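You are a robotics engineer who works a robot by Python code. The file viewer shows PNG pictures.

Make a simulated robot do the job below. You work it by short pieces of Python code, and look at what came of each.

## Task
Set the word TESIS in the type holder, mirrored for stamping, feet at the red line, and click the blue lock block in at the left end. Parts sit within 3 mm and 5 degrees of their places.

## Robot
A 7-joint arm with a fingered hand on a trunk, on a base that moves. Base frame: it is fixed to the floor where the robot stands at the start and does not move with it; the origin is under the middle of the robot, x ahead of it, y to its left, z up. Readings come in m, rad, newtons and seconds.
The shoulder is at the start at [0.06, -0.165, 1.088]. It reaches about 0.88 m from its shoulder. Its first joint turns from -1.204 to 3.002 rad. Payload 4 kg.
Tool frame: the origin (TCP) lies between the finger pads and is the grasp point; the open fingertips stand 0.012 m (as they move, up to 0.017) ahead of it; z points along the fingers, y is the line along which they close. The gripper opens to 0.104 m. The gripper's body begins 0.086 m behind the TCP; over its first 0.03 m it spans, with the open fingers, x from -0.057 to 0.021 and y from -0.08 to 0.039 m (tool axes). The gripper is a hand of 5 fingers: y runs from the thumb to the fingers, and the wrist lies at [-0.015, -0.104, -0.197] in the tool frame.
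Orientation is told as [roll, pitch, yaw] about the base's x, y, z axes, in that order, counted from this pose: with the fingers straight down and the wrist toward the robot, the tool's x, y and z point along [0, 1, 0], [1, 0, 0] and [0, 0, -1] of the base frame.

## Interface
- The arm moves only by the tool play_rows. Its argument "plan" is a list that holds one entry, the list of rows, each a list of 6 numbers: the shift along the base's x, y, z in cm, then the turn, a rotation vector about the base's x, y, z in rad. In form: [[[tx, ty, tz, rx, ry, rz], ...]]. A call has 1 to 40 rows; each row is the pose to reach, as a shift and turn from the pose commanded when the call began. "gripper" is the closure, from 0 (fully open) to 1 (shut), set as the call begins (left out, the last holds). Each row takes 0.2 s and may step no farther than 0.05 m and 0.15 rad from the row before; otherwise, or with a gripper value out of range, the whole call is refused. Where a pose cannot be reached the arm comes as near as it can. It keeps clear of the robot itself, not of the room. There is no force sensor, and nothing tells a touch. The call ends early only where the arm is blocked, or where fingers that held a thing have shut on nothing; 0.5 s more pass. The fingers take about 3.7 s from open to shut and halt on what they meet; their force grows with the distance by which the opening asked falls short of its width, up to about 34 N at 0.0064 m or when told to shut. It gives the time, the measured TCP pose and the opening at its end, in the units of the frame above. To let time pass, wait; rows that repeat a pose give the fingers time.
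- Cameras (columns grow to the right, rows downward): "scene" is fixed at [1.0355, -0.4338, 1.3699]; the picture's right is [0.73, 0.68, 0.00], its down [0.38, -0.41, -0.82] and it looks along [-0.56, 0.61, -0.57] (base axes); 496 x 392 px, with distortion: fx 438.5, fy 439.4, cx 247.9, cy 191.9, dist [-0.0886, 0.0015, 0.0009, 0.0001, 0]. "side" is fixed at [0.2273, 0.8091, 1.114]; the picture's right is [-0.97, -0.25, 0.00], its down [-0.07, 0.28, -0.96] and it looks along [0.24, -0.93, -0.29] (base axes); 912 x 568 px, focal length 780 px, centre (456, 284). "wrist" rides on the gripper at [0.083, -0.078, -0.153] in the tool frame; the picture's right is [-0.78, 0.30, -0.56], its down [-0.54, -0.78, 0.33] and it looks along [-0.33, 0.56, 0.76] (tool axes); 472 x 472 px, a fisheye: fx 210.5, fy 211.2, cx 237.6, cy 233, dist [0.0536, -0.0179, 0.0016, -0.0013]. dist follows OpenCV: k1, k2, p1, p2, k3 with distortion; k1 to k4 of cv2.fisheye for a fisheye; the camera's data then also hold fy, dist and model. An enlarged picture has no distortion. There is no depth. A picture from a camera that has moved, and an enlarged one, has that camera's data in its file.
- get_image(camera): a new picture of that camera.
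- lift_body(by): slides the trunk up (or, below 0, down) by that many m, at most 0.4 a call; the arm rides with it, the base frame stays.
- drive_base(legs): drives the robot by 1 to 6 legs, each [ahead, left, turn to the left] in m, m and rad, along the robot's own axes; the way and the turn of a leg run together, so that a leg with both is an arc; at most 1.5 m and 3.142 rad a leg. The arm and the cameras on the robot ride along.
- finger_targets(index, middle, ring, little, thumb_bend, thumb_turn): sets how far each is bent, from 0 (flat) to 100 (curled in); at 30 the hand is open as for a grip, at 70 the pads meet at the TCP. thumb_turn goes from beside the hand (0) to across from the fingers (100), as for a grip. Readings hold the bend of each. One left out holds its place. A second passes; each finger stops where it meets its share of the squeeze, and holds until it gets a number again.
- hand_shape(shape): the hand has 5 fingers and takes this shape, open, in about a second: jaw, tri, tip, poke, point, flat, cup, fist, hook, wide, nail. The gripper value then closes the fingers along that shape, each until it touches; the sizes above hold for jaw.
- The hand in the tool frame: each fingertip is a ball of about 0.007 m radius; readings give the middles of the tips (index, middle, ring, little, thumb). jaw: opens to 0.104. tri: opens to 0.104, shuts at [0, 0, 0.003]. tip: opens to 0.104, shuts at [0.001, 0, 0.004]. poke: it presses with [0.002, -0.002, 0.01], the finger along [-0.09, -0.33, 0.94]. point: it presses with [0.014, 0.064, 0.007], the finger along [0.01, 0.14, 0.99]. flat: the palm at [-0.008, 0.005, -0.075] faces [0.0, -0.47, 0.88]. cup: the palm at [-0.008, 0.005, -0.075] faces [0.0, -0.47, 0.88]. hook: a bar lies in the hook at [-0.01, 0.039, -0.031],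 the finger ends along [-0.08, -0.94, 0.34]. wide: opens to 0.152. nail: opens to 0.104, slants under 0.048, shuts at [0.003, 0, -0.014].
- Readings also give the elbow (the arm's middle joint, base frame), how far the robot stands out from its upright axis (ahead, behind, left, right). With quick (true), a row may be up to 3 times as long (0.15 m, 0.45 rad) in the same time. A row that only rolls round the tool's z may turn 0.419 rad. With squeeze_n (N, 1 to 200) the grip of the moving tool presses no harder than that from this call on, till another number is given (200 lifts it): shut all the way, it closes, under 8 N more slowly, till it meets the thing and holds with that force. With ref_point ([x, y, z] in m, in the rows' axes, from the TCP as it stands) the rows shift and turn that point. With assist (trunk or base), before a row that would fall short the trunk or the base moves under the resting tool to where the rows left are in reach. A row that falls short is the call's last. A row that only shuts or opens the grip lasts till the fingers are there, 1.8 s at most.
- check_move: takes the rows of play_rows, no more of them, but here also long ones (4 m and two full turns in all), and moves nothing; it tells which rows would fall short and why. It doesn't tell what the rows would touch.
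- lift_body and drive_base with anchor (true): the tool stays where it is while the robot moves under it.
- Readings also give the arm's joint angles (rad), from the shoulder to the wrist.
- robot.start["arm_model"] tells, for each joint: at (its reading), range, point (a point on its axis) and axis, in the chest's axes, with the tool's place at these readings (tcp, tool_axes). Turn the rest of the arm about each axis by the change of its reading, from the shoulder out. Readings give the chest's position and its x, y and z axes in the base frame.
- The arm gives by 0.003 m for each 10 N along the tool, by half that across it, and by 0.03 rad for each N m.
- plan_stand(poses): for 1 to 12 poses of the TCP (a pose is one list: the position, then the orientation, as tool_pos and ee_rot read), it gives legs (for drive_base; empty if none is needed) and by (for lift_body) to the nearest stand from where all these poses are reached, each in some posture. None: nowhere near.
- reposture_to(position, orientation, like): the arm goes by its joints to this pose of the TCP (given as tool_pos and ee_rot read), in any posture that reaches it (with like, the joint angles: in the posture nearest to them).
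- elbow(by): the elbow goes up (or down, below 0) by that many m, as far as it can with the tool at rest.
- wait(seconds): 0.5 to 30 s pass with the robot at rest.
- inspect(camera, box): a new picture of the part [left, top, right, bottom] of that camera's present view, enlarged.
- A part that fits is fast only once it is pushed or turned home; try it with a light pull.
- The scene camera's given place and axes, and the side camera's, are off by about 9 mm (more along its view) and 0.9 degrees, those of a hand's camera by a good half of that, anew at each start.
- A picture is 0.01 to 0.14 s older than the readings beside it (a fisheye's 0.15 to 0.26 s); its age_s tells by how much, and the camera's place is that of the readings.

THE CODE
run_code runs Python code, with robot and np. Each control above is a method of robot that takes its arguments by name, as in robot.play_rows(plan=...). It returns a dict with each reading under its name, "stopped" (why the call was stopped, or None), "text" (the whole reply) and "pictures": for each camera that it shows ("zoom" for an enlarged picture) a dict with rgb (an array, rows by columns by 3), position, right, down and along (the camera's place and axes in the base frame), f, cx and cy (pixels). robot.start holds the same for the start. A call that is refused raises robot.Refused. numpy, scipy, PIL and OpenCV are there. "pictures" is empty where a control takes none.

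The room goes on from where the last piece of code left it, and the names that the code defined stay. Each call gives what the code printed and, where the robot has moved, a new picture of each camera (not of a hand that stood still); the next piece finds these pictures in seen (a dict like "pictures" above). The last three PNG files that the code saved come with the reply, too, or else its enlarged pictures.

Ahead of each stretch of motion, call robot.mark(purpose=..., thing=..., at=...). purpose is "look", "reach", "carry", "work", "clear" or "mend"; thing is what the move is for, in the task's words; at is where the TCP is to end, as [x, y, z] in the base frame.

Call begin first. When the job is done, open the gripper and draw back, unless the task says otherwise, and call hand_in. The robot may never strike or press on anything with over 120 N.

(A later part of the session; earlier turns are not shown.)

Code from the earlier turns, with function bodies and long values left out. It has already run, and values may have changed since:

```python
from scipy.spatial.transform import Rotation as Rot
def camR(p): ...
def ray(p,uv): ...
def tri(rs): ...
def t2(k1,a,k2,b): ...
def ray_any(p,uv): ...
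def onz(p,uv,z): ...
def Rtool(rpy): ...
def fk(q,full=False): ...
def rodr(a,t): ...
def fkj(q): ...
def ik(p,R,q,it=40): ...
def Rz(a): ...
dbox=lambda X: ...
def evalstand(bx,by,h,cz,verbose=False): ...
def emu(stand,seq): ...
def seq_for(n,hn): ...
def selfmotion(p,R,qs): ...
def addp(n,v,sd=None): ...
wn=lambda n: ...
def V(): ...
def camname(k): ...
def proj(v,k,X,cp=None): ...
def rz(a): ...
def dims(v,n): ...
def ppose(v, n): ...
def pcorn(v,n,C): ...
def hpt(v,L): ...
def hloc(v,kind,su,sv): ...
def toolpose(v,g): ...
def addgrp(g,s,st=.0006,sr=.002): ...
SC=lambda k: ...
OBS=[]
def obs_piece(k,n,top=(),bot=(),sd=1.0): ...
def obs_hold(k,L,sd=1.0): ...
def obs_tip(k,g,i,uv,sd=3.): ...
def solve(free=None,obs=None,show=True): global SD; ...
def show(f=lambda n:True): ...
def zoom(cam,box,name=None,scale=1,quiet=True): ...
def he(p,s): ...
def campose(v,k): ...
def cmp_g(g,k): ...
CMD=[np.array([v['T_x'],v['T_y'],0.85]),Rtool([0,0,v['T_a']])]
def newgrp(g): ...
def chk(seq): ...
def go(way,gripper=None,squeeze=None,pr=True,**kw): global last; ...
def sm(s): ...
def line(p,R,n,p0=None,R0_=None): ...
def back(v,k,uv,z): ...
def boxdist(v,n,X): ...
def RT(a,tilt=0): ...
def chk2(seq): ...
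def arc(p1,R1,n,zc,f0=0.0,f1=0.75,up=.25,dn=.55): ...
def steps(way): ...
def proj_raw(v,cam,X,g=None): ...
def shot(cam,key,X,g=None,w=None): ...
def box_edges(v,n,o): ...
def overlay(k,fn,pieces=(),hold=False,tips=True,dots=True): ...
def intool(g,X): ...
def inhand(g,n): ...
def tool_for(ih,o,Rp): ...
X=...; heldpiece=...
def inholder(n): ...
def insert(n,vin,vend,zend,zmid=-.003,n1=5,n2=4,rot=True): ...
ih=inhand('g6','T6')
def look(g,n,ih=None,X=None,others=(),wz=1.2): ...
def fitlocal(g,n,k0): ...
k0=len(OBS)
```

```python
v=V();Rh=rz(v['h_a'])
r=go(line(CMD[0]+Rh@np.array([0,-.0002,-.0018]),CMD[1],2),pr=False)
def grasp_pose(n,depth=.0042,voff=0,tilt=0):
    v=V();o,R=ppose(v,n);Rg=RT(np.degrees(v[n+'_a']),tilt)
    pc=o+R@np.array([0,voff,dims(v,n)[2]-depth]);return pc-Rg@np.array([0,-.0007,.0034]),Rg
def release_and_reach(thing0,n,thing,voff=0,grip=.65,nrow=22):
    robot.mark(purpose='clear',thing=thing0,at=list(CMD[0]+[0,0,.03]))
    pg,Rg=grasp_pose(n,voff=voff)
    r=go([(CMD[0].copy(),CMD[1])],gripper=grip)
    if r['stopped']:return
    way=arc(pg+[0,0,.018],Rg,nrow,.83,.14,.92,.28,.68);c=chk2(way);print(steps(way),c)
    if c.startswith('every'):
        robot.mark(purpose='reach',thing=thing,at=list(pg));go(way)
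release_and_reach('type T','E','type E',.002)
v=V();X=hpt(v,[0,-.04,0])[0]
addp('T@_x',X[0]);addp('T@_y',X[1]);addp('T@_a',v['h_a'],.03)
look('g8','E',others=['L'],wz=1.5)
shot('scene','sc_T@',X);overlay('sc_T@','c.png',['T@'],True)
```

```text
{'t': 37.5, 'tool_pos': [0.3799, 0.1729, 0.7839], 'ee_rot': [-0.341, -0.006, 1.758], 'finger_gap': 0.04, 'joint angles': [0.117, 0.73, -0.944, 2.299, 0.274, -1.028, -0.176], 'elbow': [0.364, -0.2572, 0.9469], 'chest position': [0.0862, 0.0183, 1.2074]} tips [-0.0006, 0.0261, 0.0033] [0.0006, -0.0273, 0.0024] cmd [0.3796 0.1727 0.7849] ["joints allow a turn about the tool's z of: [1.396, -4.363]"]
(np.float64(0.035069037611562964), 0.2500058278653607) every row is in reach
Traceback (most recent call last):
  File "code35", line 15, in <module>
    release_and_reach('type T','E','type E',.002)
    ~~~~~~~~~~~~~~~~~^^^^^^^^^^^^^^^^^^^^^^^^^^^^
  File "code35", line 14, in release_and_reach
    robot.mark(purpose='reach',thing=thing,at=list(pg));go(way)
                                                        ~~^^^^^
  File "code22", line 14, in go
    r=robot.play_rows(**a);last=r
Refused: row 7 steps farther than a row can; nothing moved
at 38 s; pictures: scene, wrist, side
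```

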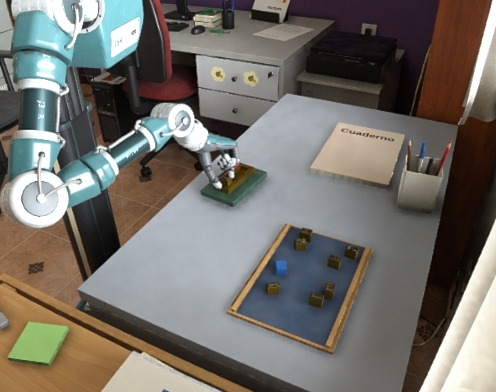

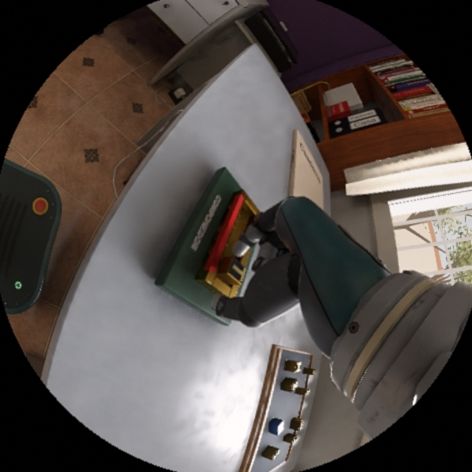

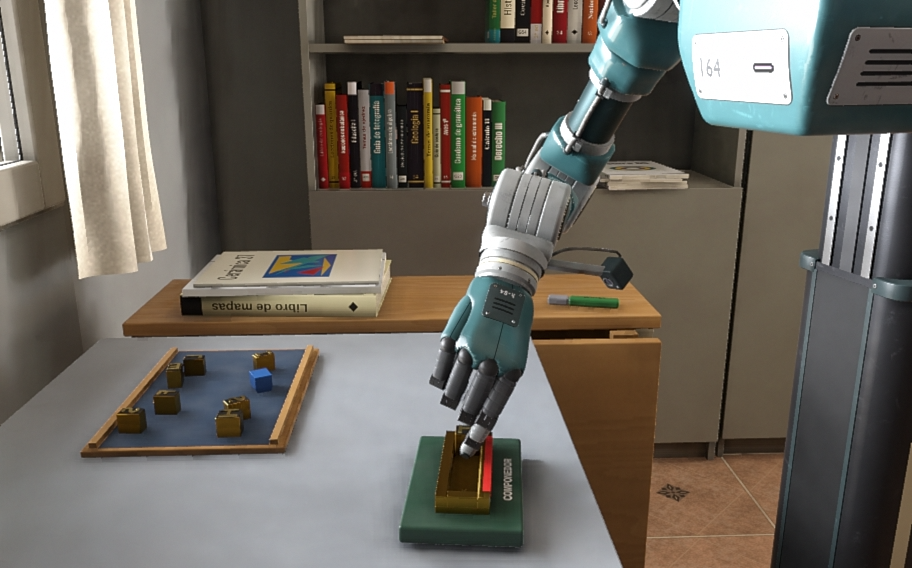

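```python
def trap(s,a=.25):
    s=min(1,max(0,s));k=1/(1-a)
    return k*s*s/(2*a) if s<a else (1-k*(1-s)**2/(2*a) if s>1-a else k*(s-a/2))
def arc2(p1,R1,zc=.83,lead=3,tail=2,nup=6,ndn=7):
    p0=CMD[0].copy();Ra=CMD[1];w=Rot.from_matrix(R1@Ra.T).as_rotvec();p1=np.array(p1)
    m=int(np.ceil(max(np.linalg.norm((p1-p0)[:2])/.038,np.linalg.norm(w)/.14)/.75));n=lead+m+tail;out=[]
    c=lambda s:sm(min(1,max(0,s)))
    for i in range(1,n+1):
        h=trap((i-lead)/m);p=p0+(p1-p0)*h
        p[2]=p0[2]+(zc-p0[2])*c(i/nup)+(p1[2]-zc)*c((i-(n-ndn))/ndn)
        out.append((p,Rot.from_rotvec(w*h).as_matrix()@Ra))
    return out
def reach(n,thing,voff=0,depth=.0042):
    pg,Rg=grasp_pose(n,depth,voff)
    way=arc2(pg+[0,0,.018],Rg);c=chk2(way);print(len(way),steps(way),c)
    assert c.startswith('every')
    robot.mark(purpose='reach',thing=thing,at=list(pg));return go(way)
reach('E','type E',.002)
v=V();X=hpt(v,[0,-.04,0])[0]
addp('T@_x',X[0]);addp('T@_y',X[1]);addp('T@_a',v['h_a'],.03)
look('g8','E',others=['L'],wz=1.5)
shot('scene','sc_T@',X);overlay('sc_T@','c.png',['T@'],True)
```

```text
33 (np.float64(0.019132587034174284), 0.13639548121239728) every row is in reach
{'t': 44.6, 'tool_pos': [0.7665, 0.0677, 0.786], 'ee_rot': [-0.005, 0.003, -1.104], 'finger_gap': 0.0386, 'joint angles': [0.668, 0.084, -0.056, 1.065, -0.553, -1.737, 1.524], 'elbow': [0.4266, -0.0085, 0.9539], 'chest position': [0.0896, 0.0197, 1.2083]} tips [-0.0006, 0.0261, 0.0033] [0.0006, -0.0273, 0.0024] cmd [0.7674 0.0677 0.7874] ["joints allow a turn about the tool's z of: [0.698, -3.142]"]
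cam-vs-reading [ 1.9937 -0.1075 -0.0074] [ 1.8487 -0.0437 -0.0138] [-0.8065 -1.9826 -1.4689] cmd-vs-reading [ 0.8615 -0.018   1.3522] [-0.4345 -5.8147 -1.9399]
at 45 s; pictures: scene, wrist, side, a.png, b.png, c.png
```

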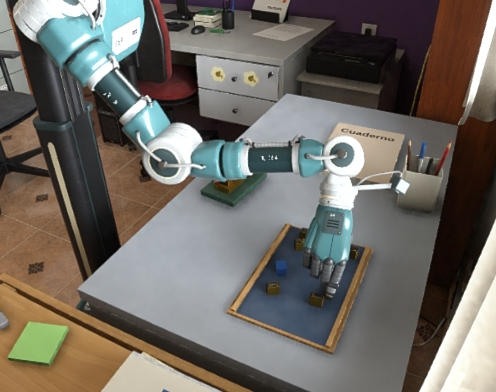

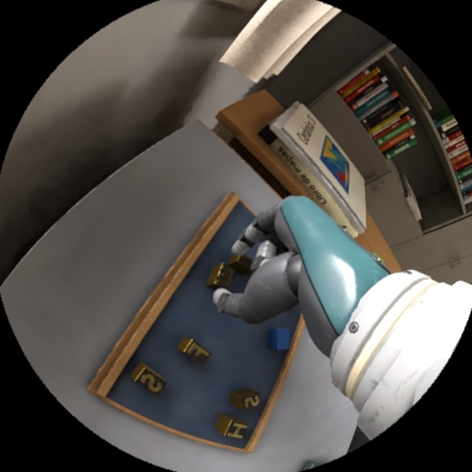

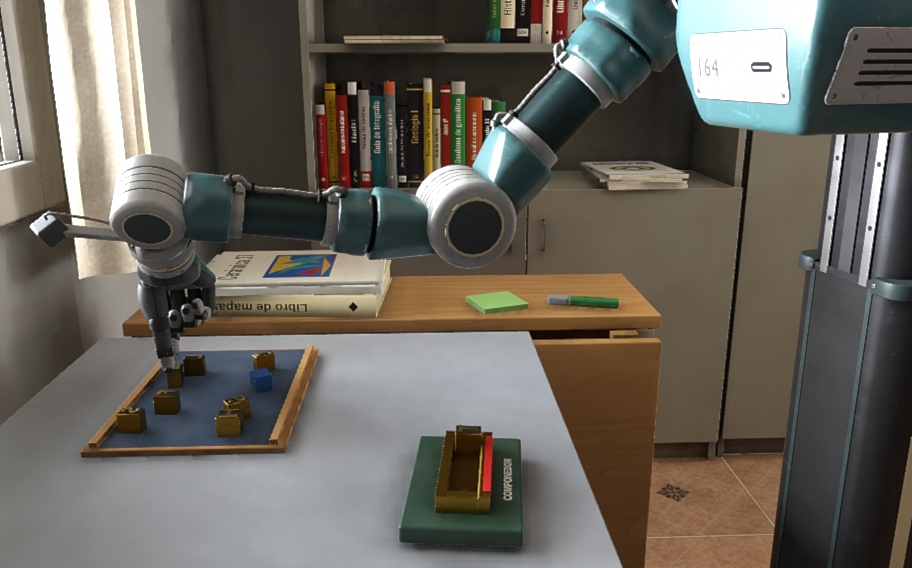

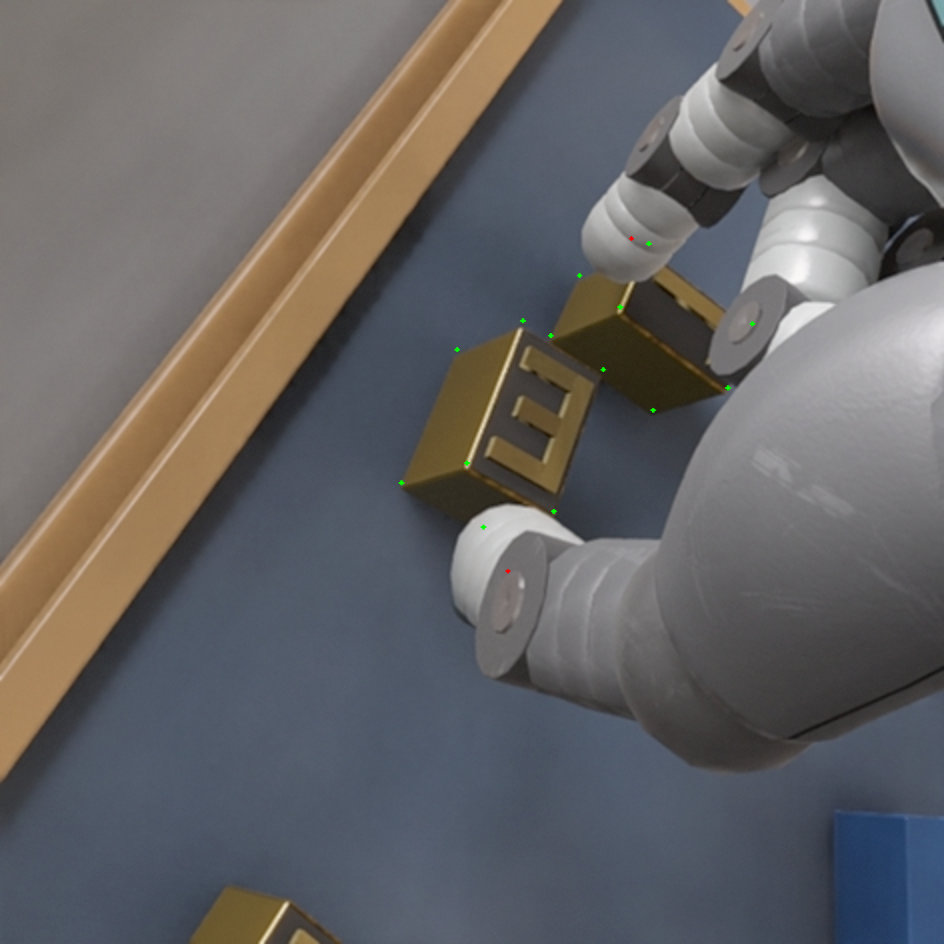

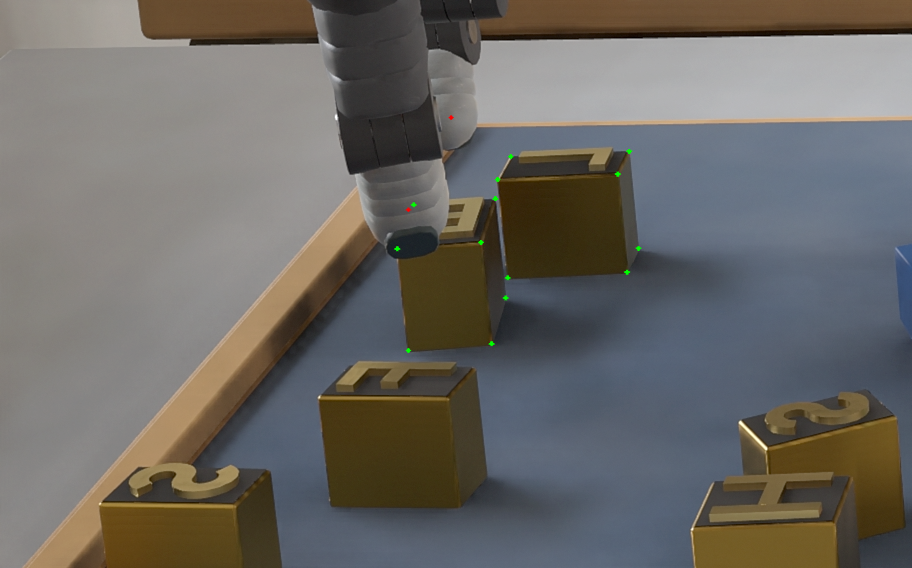

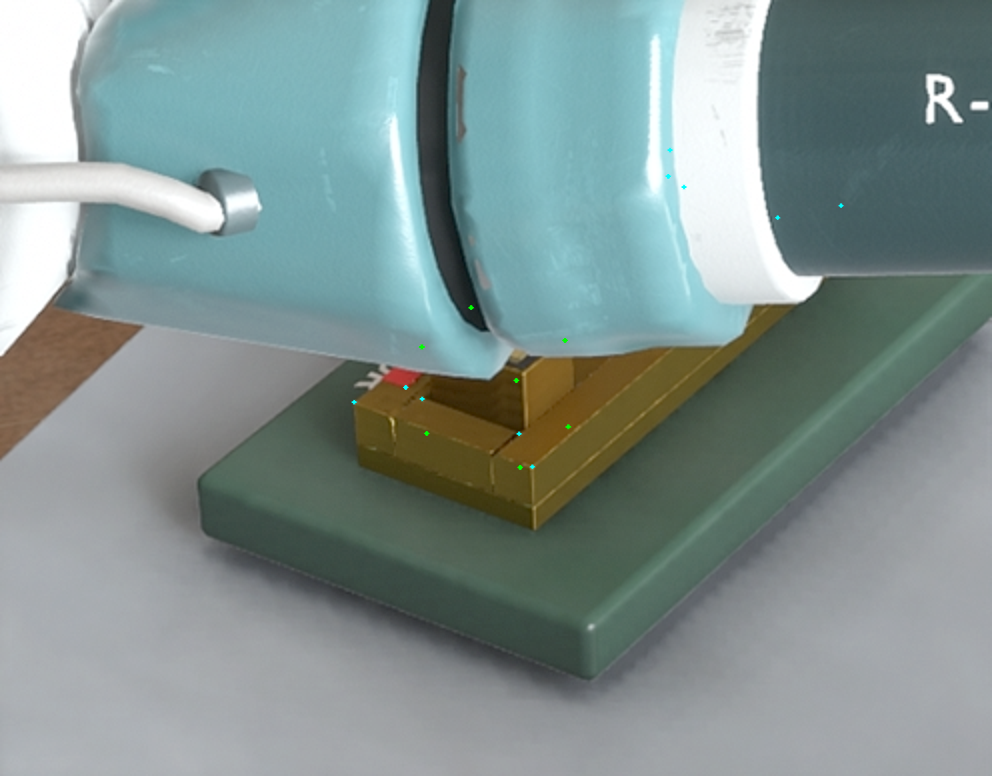

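```python
k0=len(OBS)
obs_piece('w_g8','E',[(520,328),(602,374),(468,468)],[(458,353),(402,486)],1.)
obs_piece('w_g8','L',[(620,312),(727,391)],[(551,338),(652,412)],1.)
obs_tip('sd_g8','g8',4,(405,208),3);obs_tip('sd_g8','g8',0,(446,117),3)
solve(free=lambda s:s.startswith('g8_'),obs=OBS[k0:]);show(lambda s:s.startswith('g8_'))
v=V();p,R=toolpose(v,'g8');print('true-cmd',(p-CMD[0])*1e3)
o,Rp=ppose(v,'E');print('tool in E',(p-o)@Rp*1e3)
shot('side','sd_T@',hpt(v,[0,-.02,0])[0]);overlay('sd_T@','a.png',['T@'],True);overlay('sc_g8','b.png',['E','L'])
```

```text
E/w_g8 0.8; L/w_g8 0.4; tip4/sd_g8 [ 1.4 -0.7]; tip0/sd_g8 [ 3.3 -1.7]
g8_t0 0.51±0.12; g8_r0 -0.00±0.07°; g8_t1 -0.20±0.21; g8_r1 0.01±0.07°; g8_t2 0.37±0.30; g8_r2 -0.01±0.07°
true-cmd [ 0.4208 -0.2088 -0.9844]
tool in E [ 1.0753  2.2825 37.5985]
at 45 s; pictures: a.png, b.png
```

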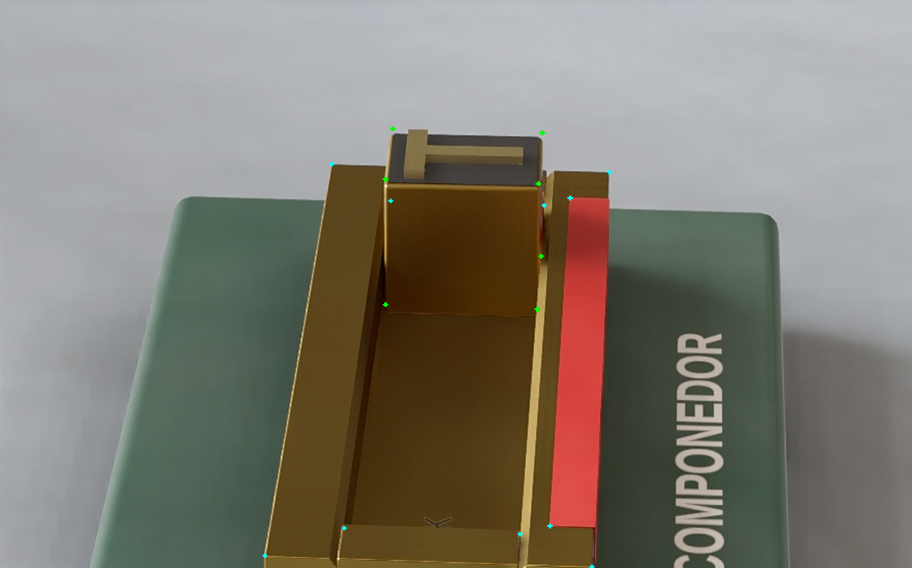

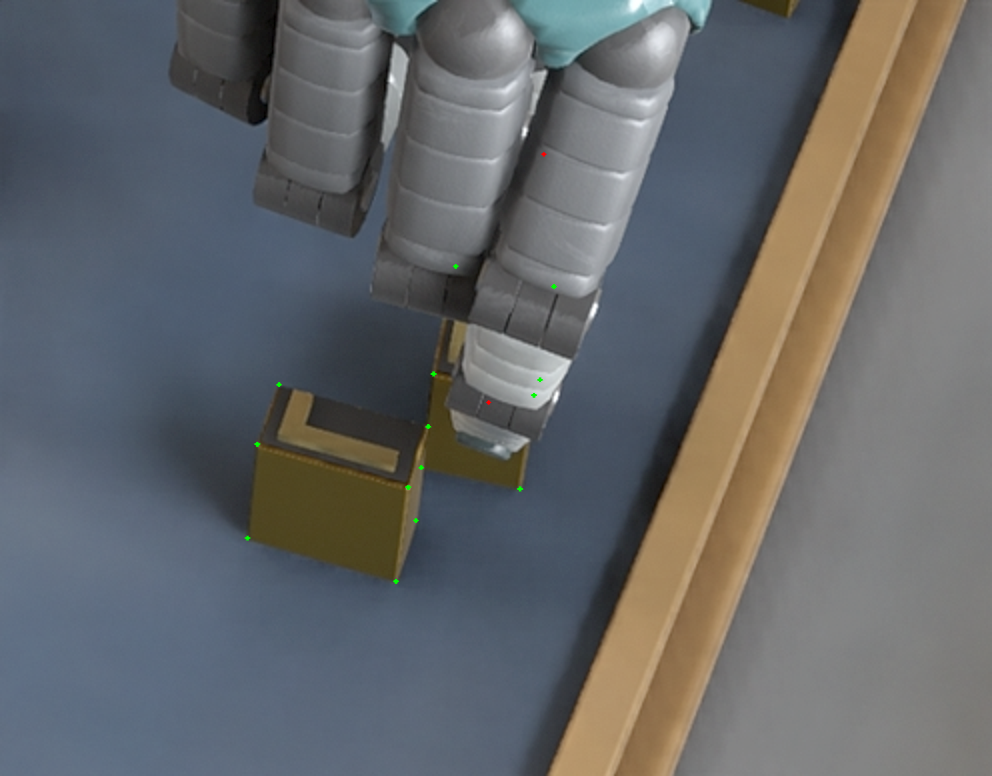

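```python
k0=len(OBS)
obs_piece('sd_T@','T@',[(392,134),(542,138),(540,185),(385,183)],[(386,312),(537,316)],1.2)
obs_piece('sc_T@','T@',[(524,374)],[],.8)
fitlocal('none','T@',k0)
def descend_close(g,n,voff=0,depth=.0042,squeeze=12):
    v=V();p,R=toolpose(v,g);pg,Rg=grasp_pose(n,depth,voff)
    r=go(line(CMD[0]+pg-p,CMD[1],5))
    if not r['stopped']: go([(CMD[0].copy(),CMD[1])],gripper=1,squeeze=squeeze)
descend_close('g8','E',.0016)
look('g9','E',others=['L'],wz=1.1)
```

```text
T@/sd_T@ 1.5; T@/sc_T@ [-0.9  1. ]
T@ in holder mm [ -0.0507 -38.1468  -9.889 ] rot deg [0.     0.     0.6474]
{'t': 46.5, 'tool_pos': [0.7664, 0.0686, 0.7696], 'ee_rot': [-0.005, 0.003, -1.104], 'finger_gap': 0.0386, 'joint angles': [0.661, 0.08, -0.054, 1.028, -0.555, -1.698, 1.55], 'elbow': [0.4271, -0.0049, 0.9537], 'chest position': [0.0896, 0.0197, 1.2083]} tips [-0.0006, 0.0261, 0.0033] [0.0006, -0.0273, 0.0024] cmd [0.7666 0.0677 0.7703] ["joints allow a turn about the tool's z of: [0.524, -3.142]"]
{'t': 48.2, 'tool_pos': [0.7664, 0.0684, 0.7692], 'ee_rot': [-0.005, 0.003, -1.104], 'finger_gap': 0.0216, 'joint angles': [0.66, 0.08, -0.054, 1.026, -0.555, -1.698, 1.55], 'elbow': [0.4271, -0.0049, 0.9537], 'chest position': [0.0897, 0.0197, 1.2083]} tips [0.0012, 0.017, 0.0035] [-0.0002, -0.0172, 0.0028] cmd [0.7666 0.0677 0.7703] ["joints allow a turn about the tool's z of: [0.524, -3.142]"]
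cam-vs-reading [-0.6025 -0.6826  0.8883] [-0.8513 -0.4437  0.7862] [-1.3671 -1.0992  0.7598] cmd-vs-reading [ 0.1832 -0.6885  1.1366] [-0.4345 -5.8147 -1.9399]
at 48 s; pictures: scene, wrist, side, a.png, b.png, c.png
```

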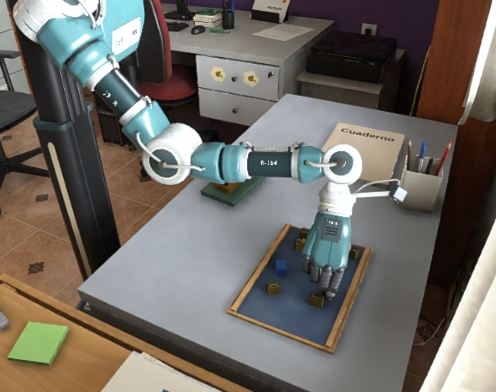

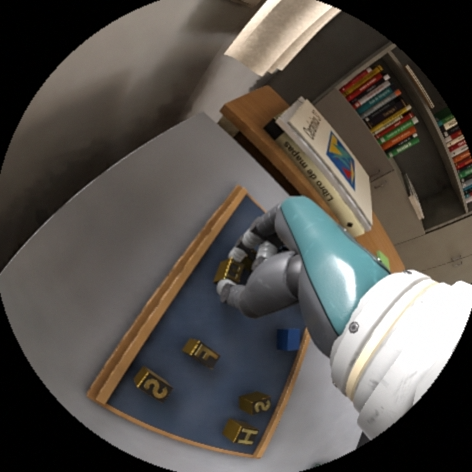

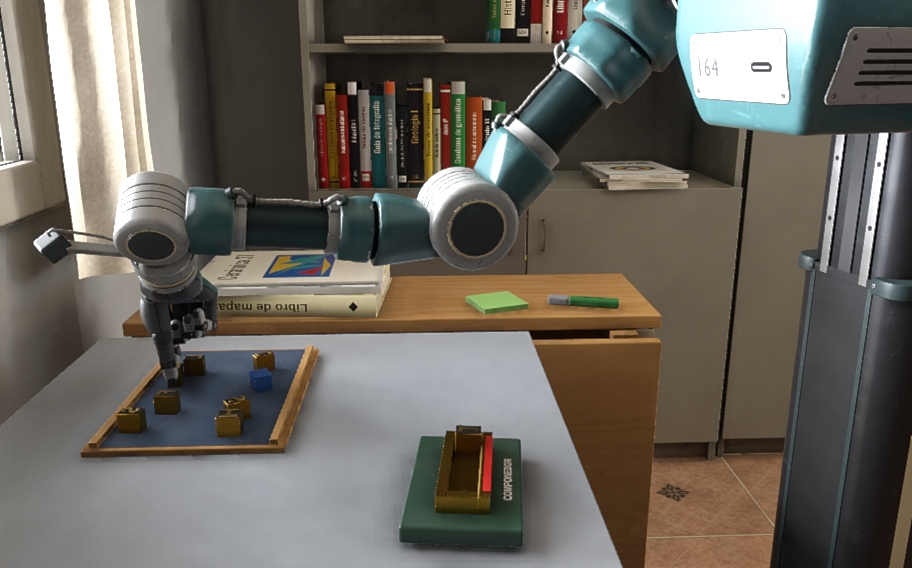

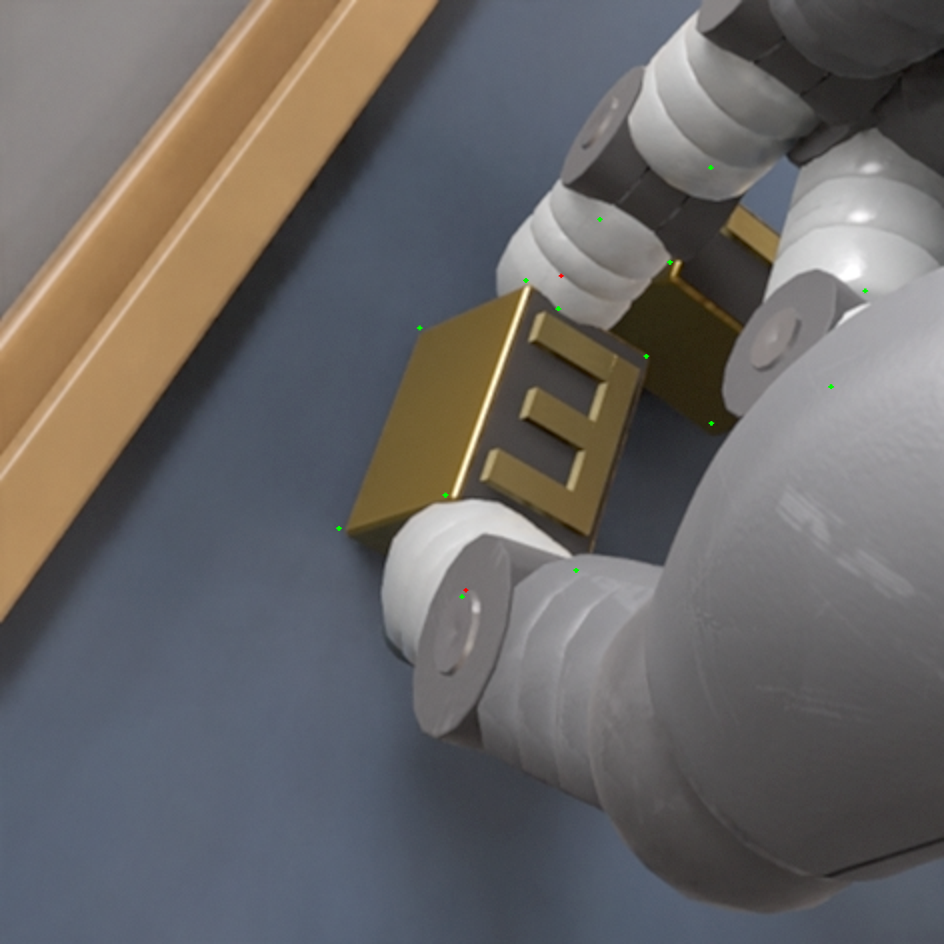

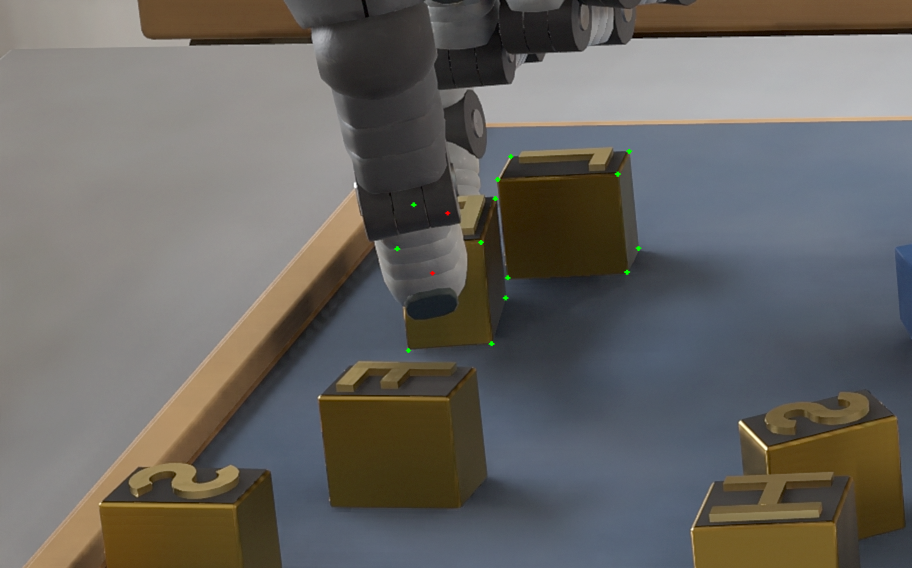

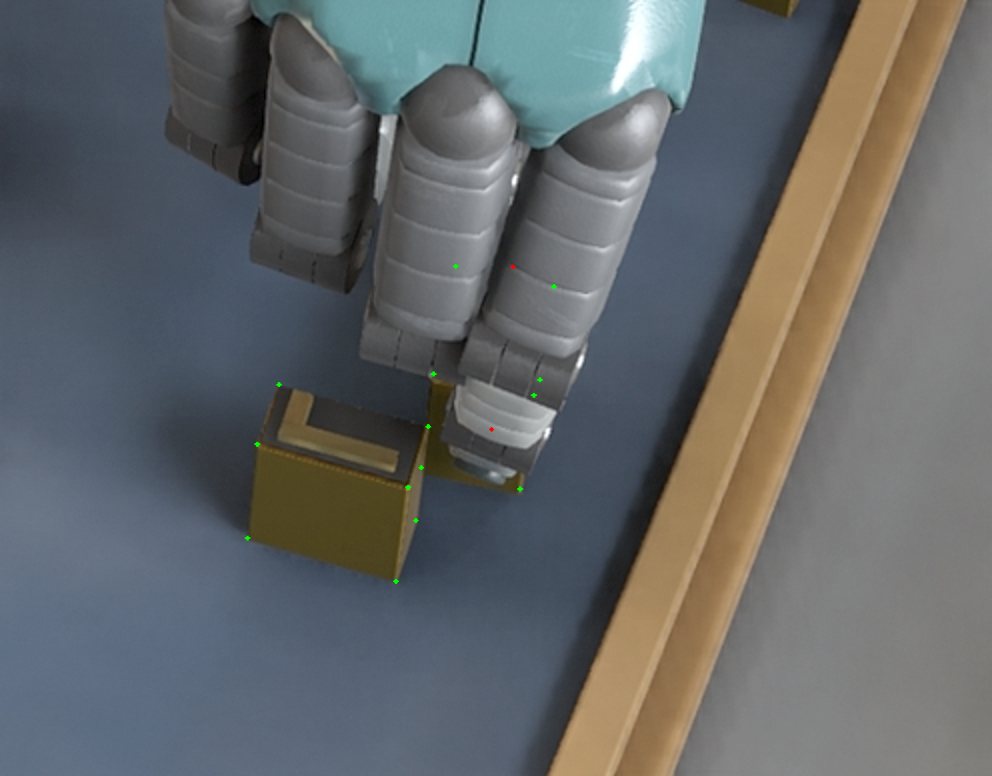

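```python
def fit_inhand(g,n,top,bot):
    k0=len(OBS);obs_piece('w_'+g,n,top,bot,1.);o=OBS[k0:];del OBS[k0:]
    solve(free=lambda s:s.startswith(g+'_'),obs=o);ih=inhand(g,n);print(ih);return ih
def carry(ih,vh,thing,zh=.004):
    v=V();ph,Rh=tool_for(ih,hpt(v,[0,vh,zh])[0],rz(v['h_a']))
    way=arc2(ph,Rh,.84,2,3,6,7);c=chk2(way);print(len(way),steps(way),c);assert c.startswith('every')
    robot.mark(purpose='carry',thing=thing,at=list(ph-[0,0,zh+.0095]));return go(way)
ih=fit_inhand('g9','E',[(529,285),(649,358),(452,500)],[(422,331),(345,534)])
carry(ih,-.018,'type E')
look('g10','E10',ih,others=['T@'],wz=1.4);inholder('E10')
```

```text
E/w_g9 0.7
(array([-0.0015,  0.0002,  0.0207]), array([[-0.0019,  1.    , -0.0048],
       [ 1.    ,  0.0019, -0.002 ],
       [-0.002 , -0.0048, -1.    ]]))
20 (np.float64(0.03630927186627215), 0.11518348564108448) every row is in reach
{'t': 53.0, 'tool_pos': [0.3797, 0.1951, 0.8012], 'ee_rot': [0.0, 0.003, 0.186], 'finger_gap': 0.0217, 'joint angles': [-0.054, 0.15, -0.857, 2.201, -0.55, -1.765, 1.018], 'elbow': [0.232, -0.1262, 0.8695], 'chest position': [0.0852, 0.0191, 1.2079]} tips [0.0012, 0.017, 0.0035] [0.0008, -0.0168, 0.0032] cmd [0.3786 0.1955 0.8011] ["joints allow a turn about the tool's z of: [0.698, -5.236]"]
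cam-vs-reading [1.1739 0.192  1.4706] [1.131  0.1413 1.4673] [-0.4837  0.3219  1.3628] cmd-vs-reading [-1.1001  0.3779 -0.1389] [-4.4883 -1.9093  3.8802]
E10 in holder mm [  1.4448 -18.5035   4.7191] rot deg [ 0.2611  0.0711 -0.1831]
at 53 s; pictures: scene, wrist, side, a.png, b.png, c.png
```

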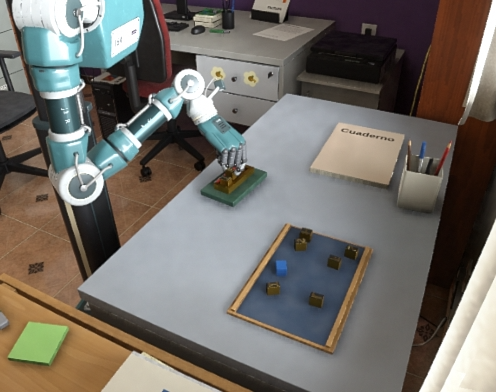

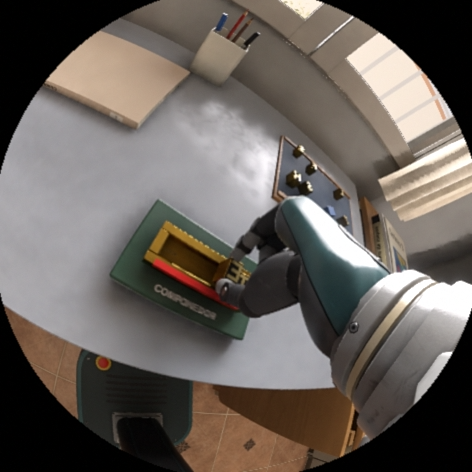

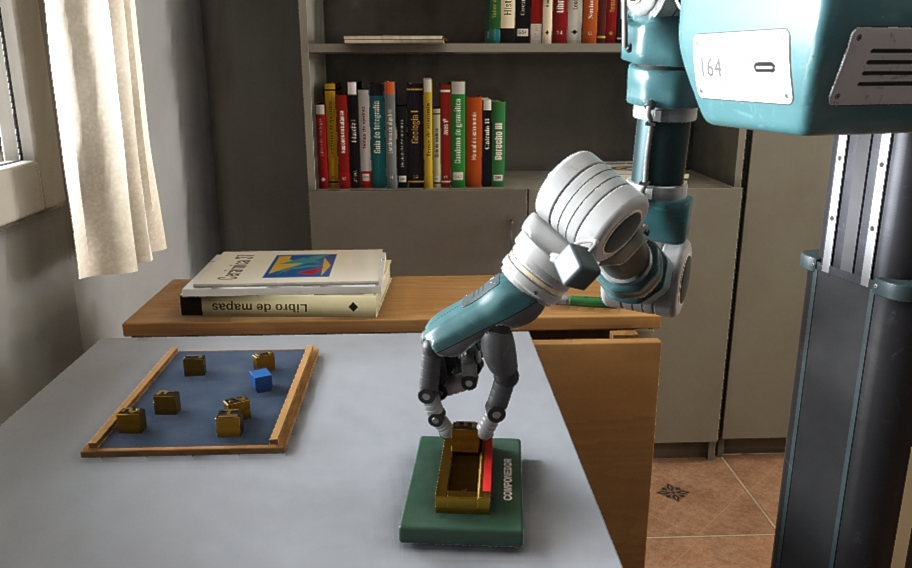

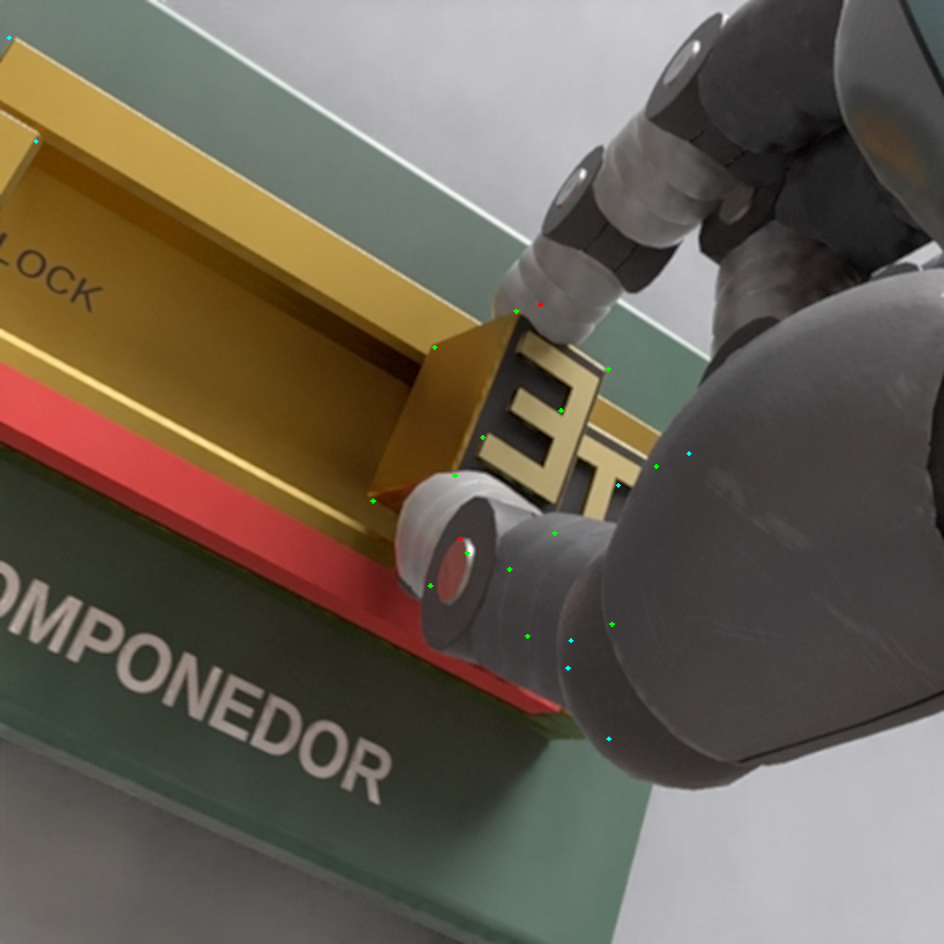

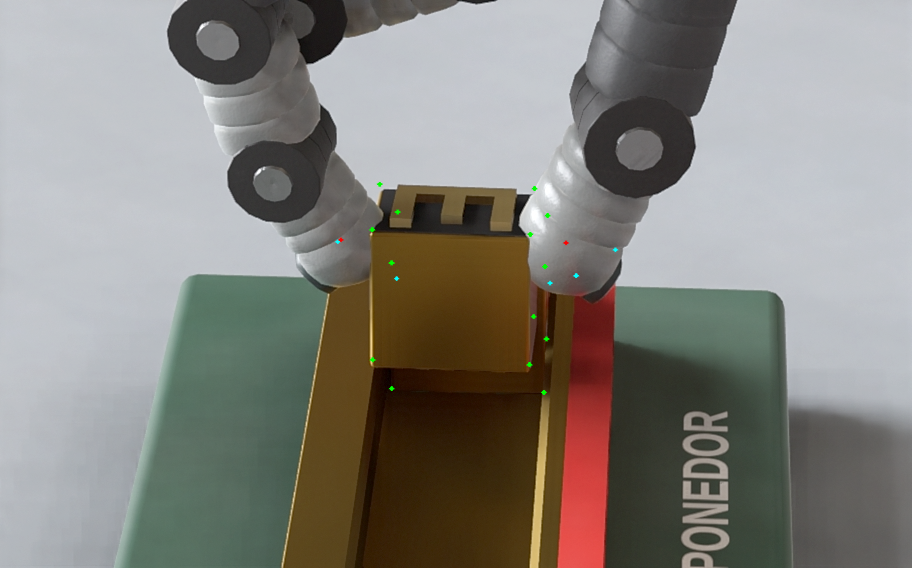

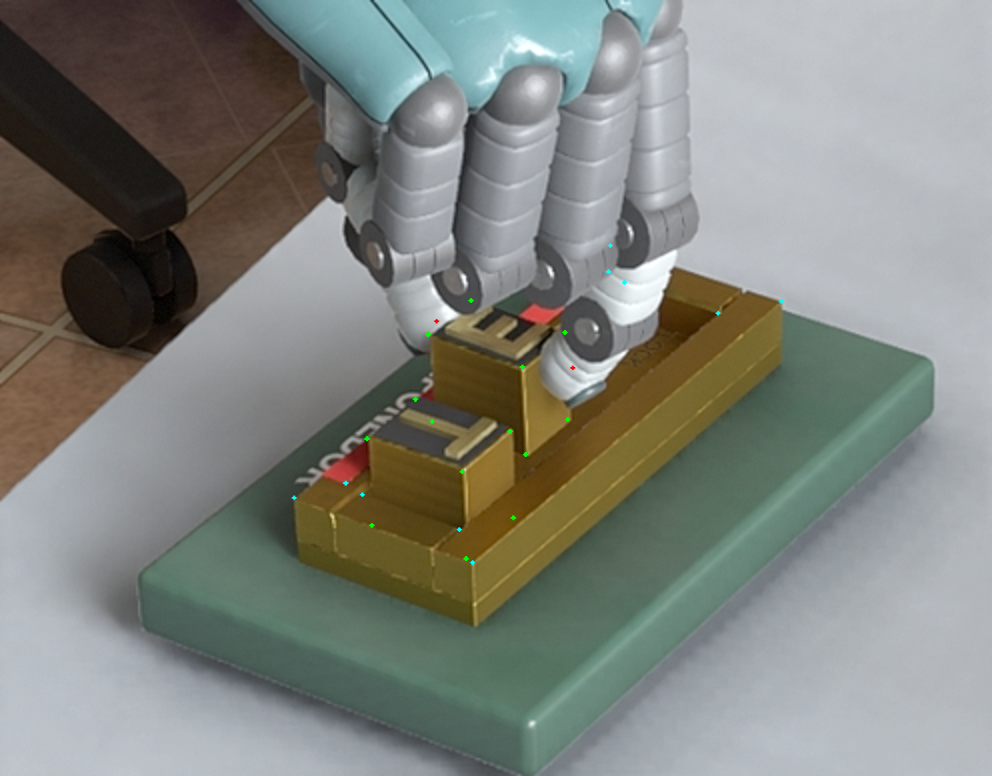

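```python
k0=len(OBS)
obs_hold('w_g10',[('o',1,1,(16,38)),('et',1,1,(40,135))],1.)
obs_piece('w_g10','E10',[(519,312),(606,370)],[(436,345),(369,495)],.8)
obs_piece('sd_g10','E10',[(381,190),(371,232),(528,237)],[(372,366),(529,372)],1.2)
obs_piece('sc_g10','E10',[(432,337),(524,368)],[(527,455),(570,420)],.8)
obs_piece('sc_g10','T@',[(416,399),(512,431),(464,470),(369,438)],[],.8)
obs_hold('sc_g10',[('o',-1,-1,(295,498)),('o',1,-1,(473,564)),('o',1,1,(781,302)),('ob',1,-1,(476,626)),('ob',-1,-1,(299,561))],.8)
solve(show=False);show(lambda n:n[:2] in('h_','zt','le','hg','s_','ch','w_'));inholder('E10');inholder('T@');print((toolpose(V(),'g10')[0]-CMD[0])*1e3)
```

```text
w_T 17.44±0.07; w_E 15.43±0.10; w_S 14.42±0.12; w_I 11.43±0.12; w_B 19.73±0.12; w_L 12.85±0.13; w_F 13.65±0.16; w_H 18.48±0.18; len 23.51±0.04; lenB 23.53±0.15; hgt 21.46±0.05; hgtB 19.27±0.11; ztray 748.72±0.27; h_x 375.52±0.30; h_y 211.17±0.31; h_a 10.81±0.06°; h_z 776.39±0.30; h_W 44.51±0.09; h_L 117.72±0.17; h_H 15.60±0.12; s_W 24.28±0.12; s_L 98.12±0.17; s_D 9.82±0.08; ch 1.18±0.10
E10 in holder mm [  1.3665 -17.2549   4.1496] rot deg [ 1.8632  0.4004 -1.5415]
T@ in holder mm [ -0.0139 -37.8997  -9.8227] rot deg [0.    0.    0.692]
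[ 0.9499 -0.0006  0.6309]
at 53 s; pictures: none, as the robot has not moved
```

```python
ih=inhand('g10','E10')
r=go(insert('E10',-.0183,-.0230,-.0094,zmid=-.004,n1=5,n2=5))
look('g11','E11',ih,others=['T@']);inholder('E11')
```

```text
{'t': 55.2, 'tool_pos': [0.3779, 0.1904, 0.7883], 'ee_rot': [-0.039, 0.0, 0.216], 'finger_gap': 0.0217, 'joint angles': [-0.063, 0.173, -0.871, 2.176, -0.557, -1.74, 1.009], 'elbow': [0.2296, -0.1342, 0.8698], 'chest position': [0.0854, 0.0191, 1.2079]} tips [0.0012, 0.017, 0.0035] [0.0006, -0.0159, 0.0031] cmd [0.378  0.1902 0.7875] ["joints allow a turn about the tool's z of: [0.698, -5.236]"]
cam-vs-reading [ 1.7846 -0.8949  0.898 ] [ 1.3284 -1.2373  0.7678] [ 0.3156 -1.5977  3.0967] cmd-vs-reading [ 0.1346 -0.238  -0.8495] [ 2.5566 -4.0946  0.8201]
E11 in holder mm [ -0.5289 -23.2738  -8.8496] rot deg [-0.3582  0.1278  0.2118]
at 55 s; pictures: scene, wrist, side, a.png, b.png, c.png
```

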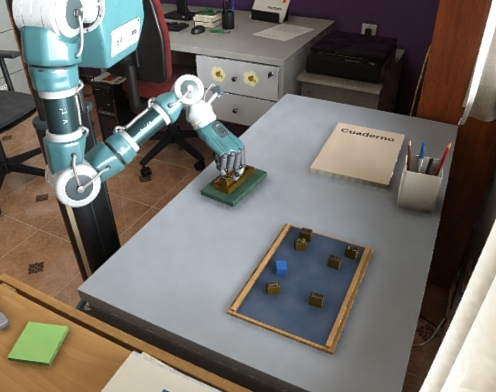

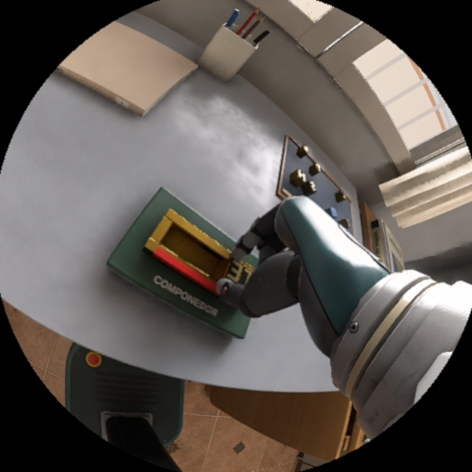

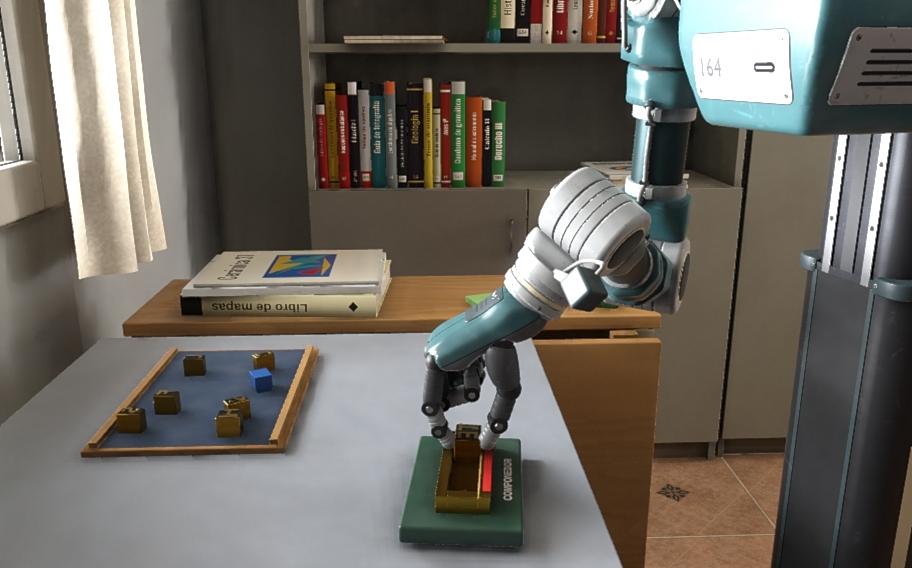

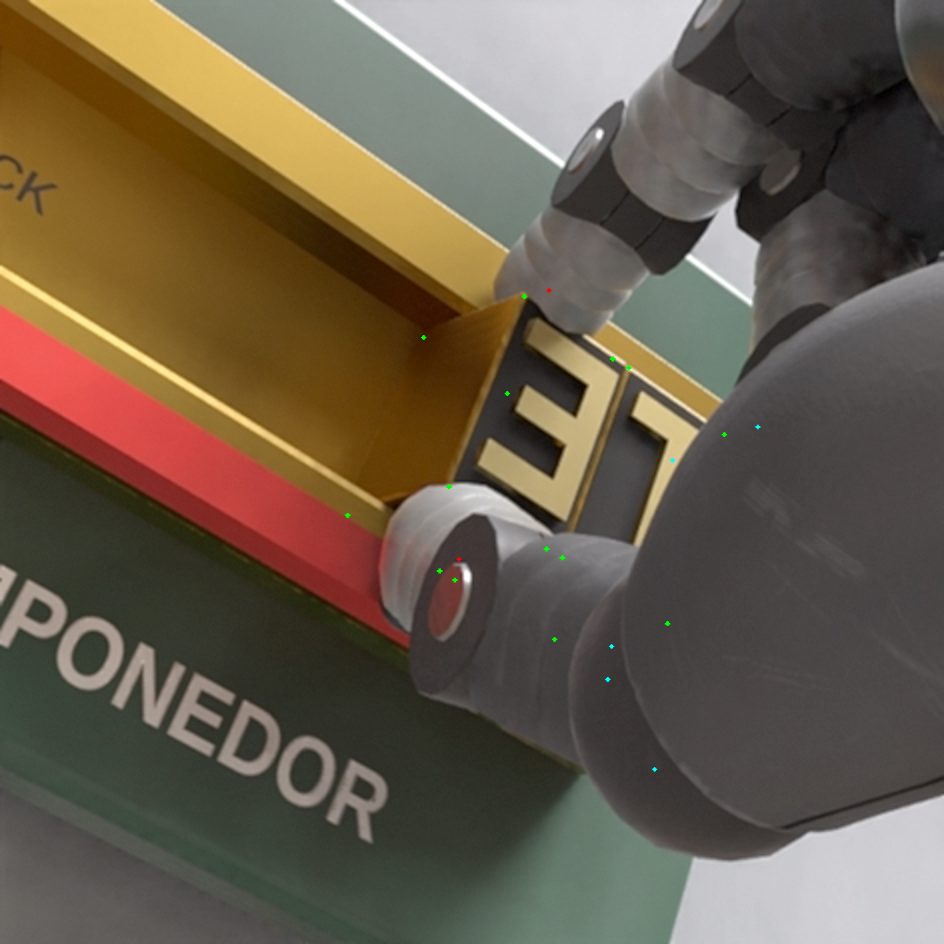

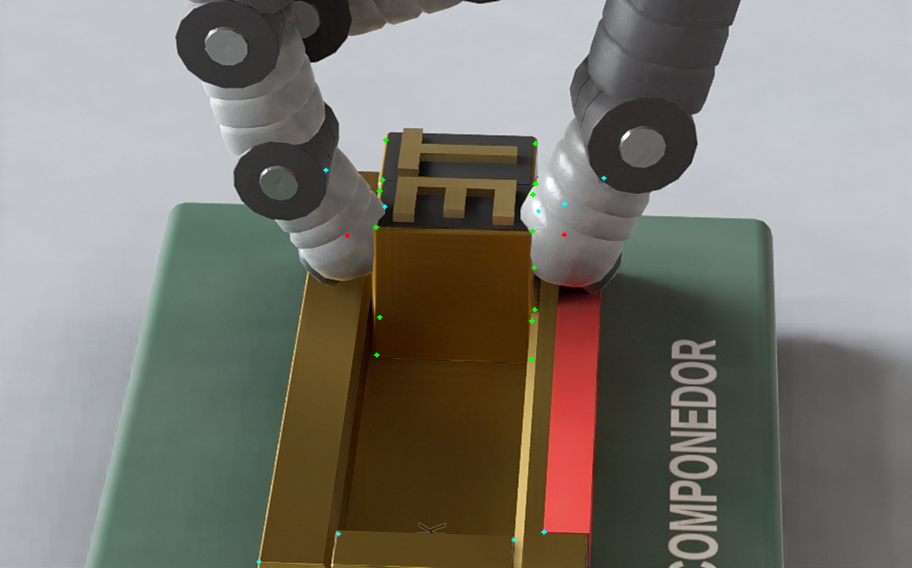

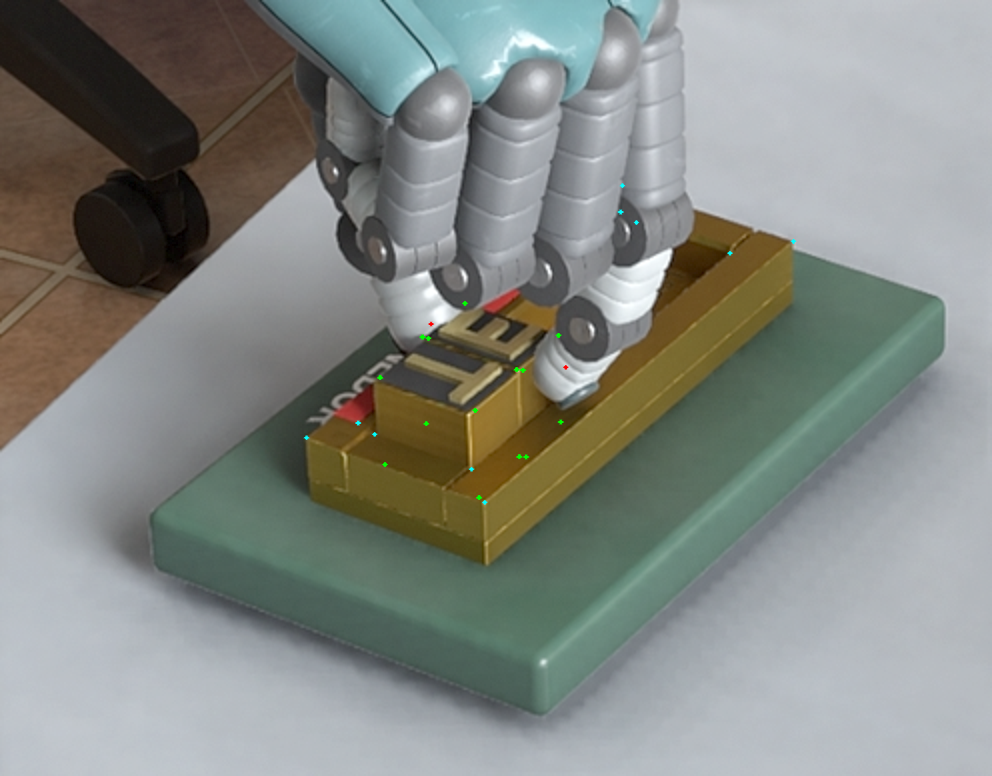

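```python
def release(thing,grip=.66):
    robot.mark(purpose='clear',thing=thing,at=list(CMD[0]+[0,0,.03]))
    return go([(CMD[0].copy(),CMD[1])],gripper=grip)
def addslot(n,vv):
    v=V();X=hpt(v,[0,vv,0])[0];addp(n+'_x',X[0],.005);addp(n+'_y',X[1],.005);addp(n+'_a',v['h_a'],.015)
release('type E')
reach('S2','type S')
look('g12','S2',wz=1.3)
addslot('T@2',-.0397);addslot('E@2',-.023)
X=hpt(V(),[0,-.015,0])[0];shot('side','sd_h12',X);shot('scene','sc_h12',X)
overlay('sd_h12','b.png',['T@2','E@2'],True);overlay('sc_h12','c.png',['T@2','E@2'],True)
```

```text
{'t': 56.7, 'tool_pos': [0.3782, 0.1905, 0.7878], 'ee_rot': [-0.041, 0.0, 0.216], 'finger_gap': 0.0373, 'joint angles': [-0.063, 0.173, -0.871, 2.173, -0.557, -1.738, 1.009], 'elbow': [0.2296, -0.1342, 0.8698], 'chest position': [0.0852, 0.019, 1.2079]} tips [-0.0001, 0.026, 0.0038] [-0.0006, -0.0259, 0.0028] cmd [0.378  0.1902 0.7875] ["joints allow a turn about the tool's z of: [0.698, -5.236]"]
18 (np.float64(0.037152649681812824), 0.0039458500012164695) every row is in reach
{'t': 60.7, 'tool_pos': [0.7392, 0.1851, 0.7876], 'ee_rot': [0.0, 0.003, 0.224], 'finger_gap': 0.0374, 'joint angles': [0.517, 0.271, -0.356, 1.393, 0.047, -1.262, 0.611], 'elbow': [0.4135, -0.0761, 0.9321], 'chest position': [0.0872, 0.0191, 1.2099]} tips [-0.0001, 0.026, 0.0038] [-0.0006, -0.0259, 0.0028] cmd [0.7388 0.1847 0.7874] ["joints allow a turn about the tool's z of: [1.571, -1.92]"]
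cam-vs-reading [ 0.5971  0.1487 -0.2043] [ 0.8354  0.5637 -0.2327] [-1.4634  0.7005 -2.0398] cmd-vs-reading [-0.3972 -0.3594 -0.2259] [ 0.6673 -2.9248  0.6054]
at 61 s; pictures: scene, wrist, side, a.png, b.png, c.png
```

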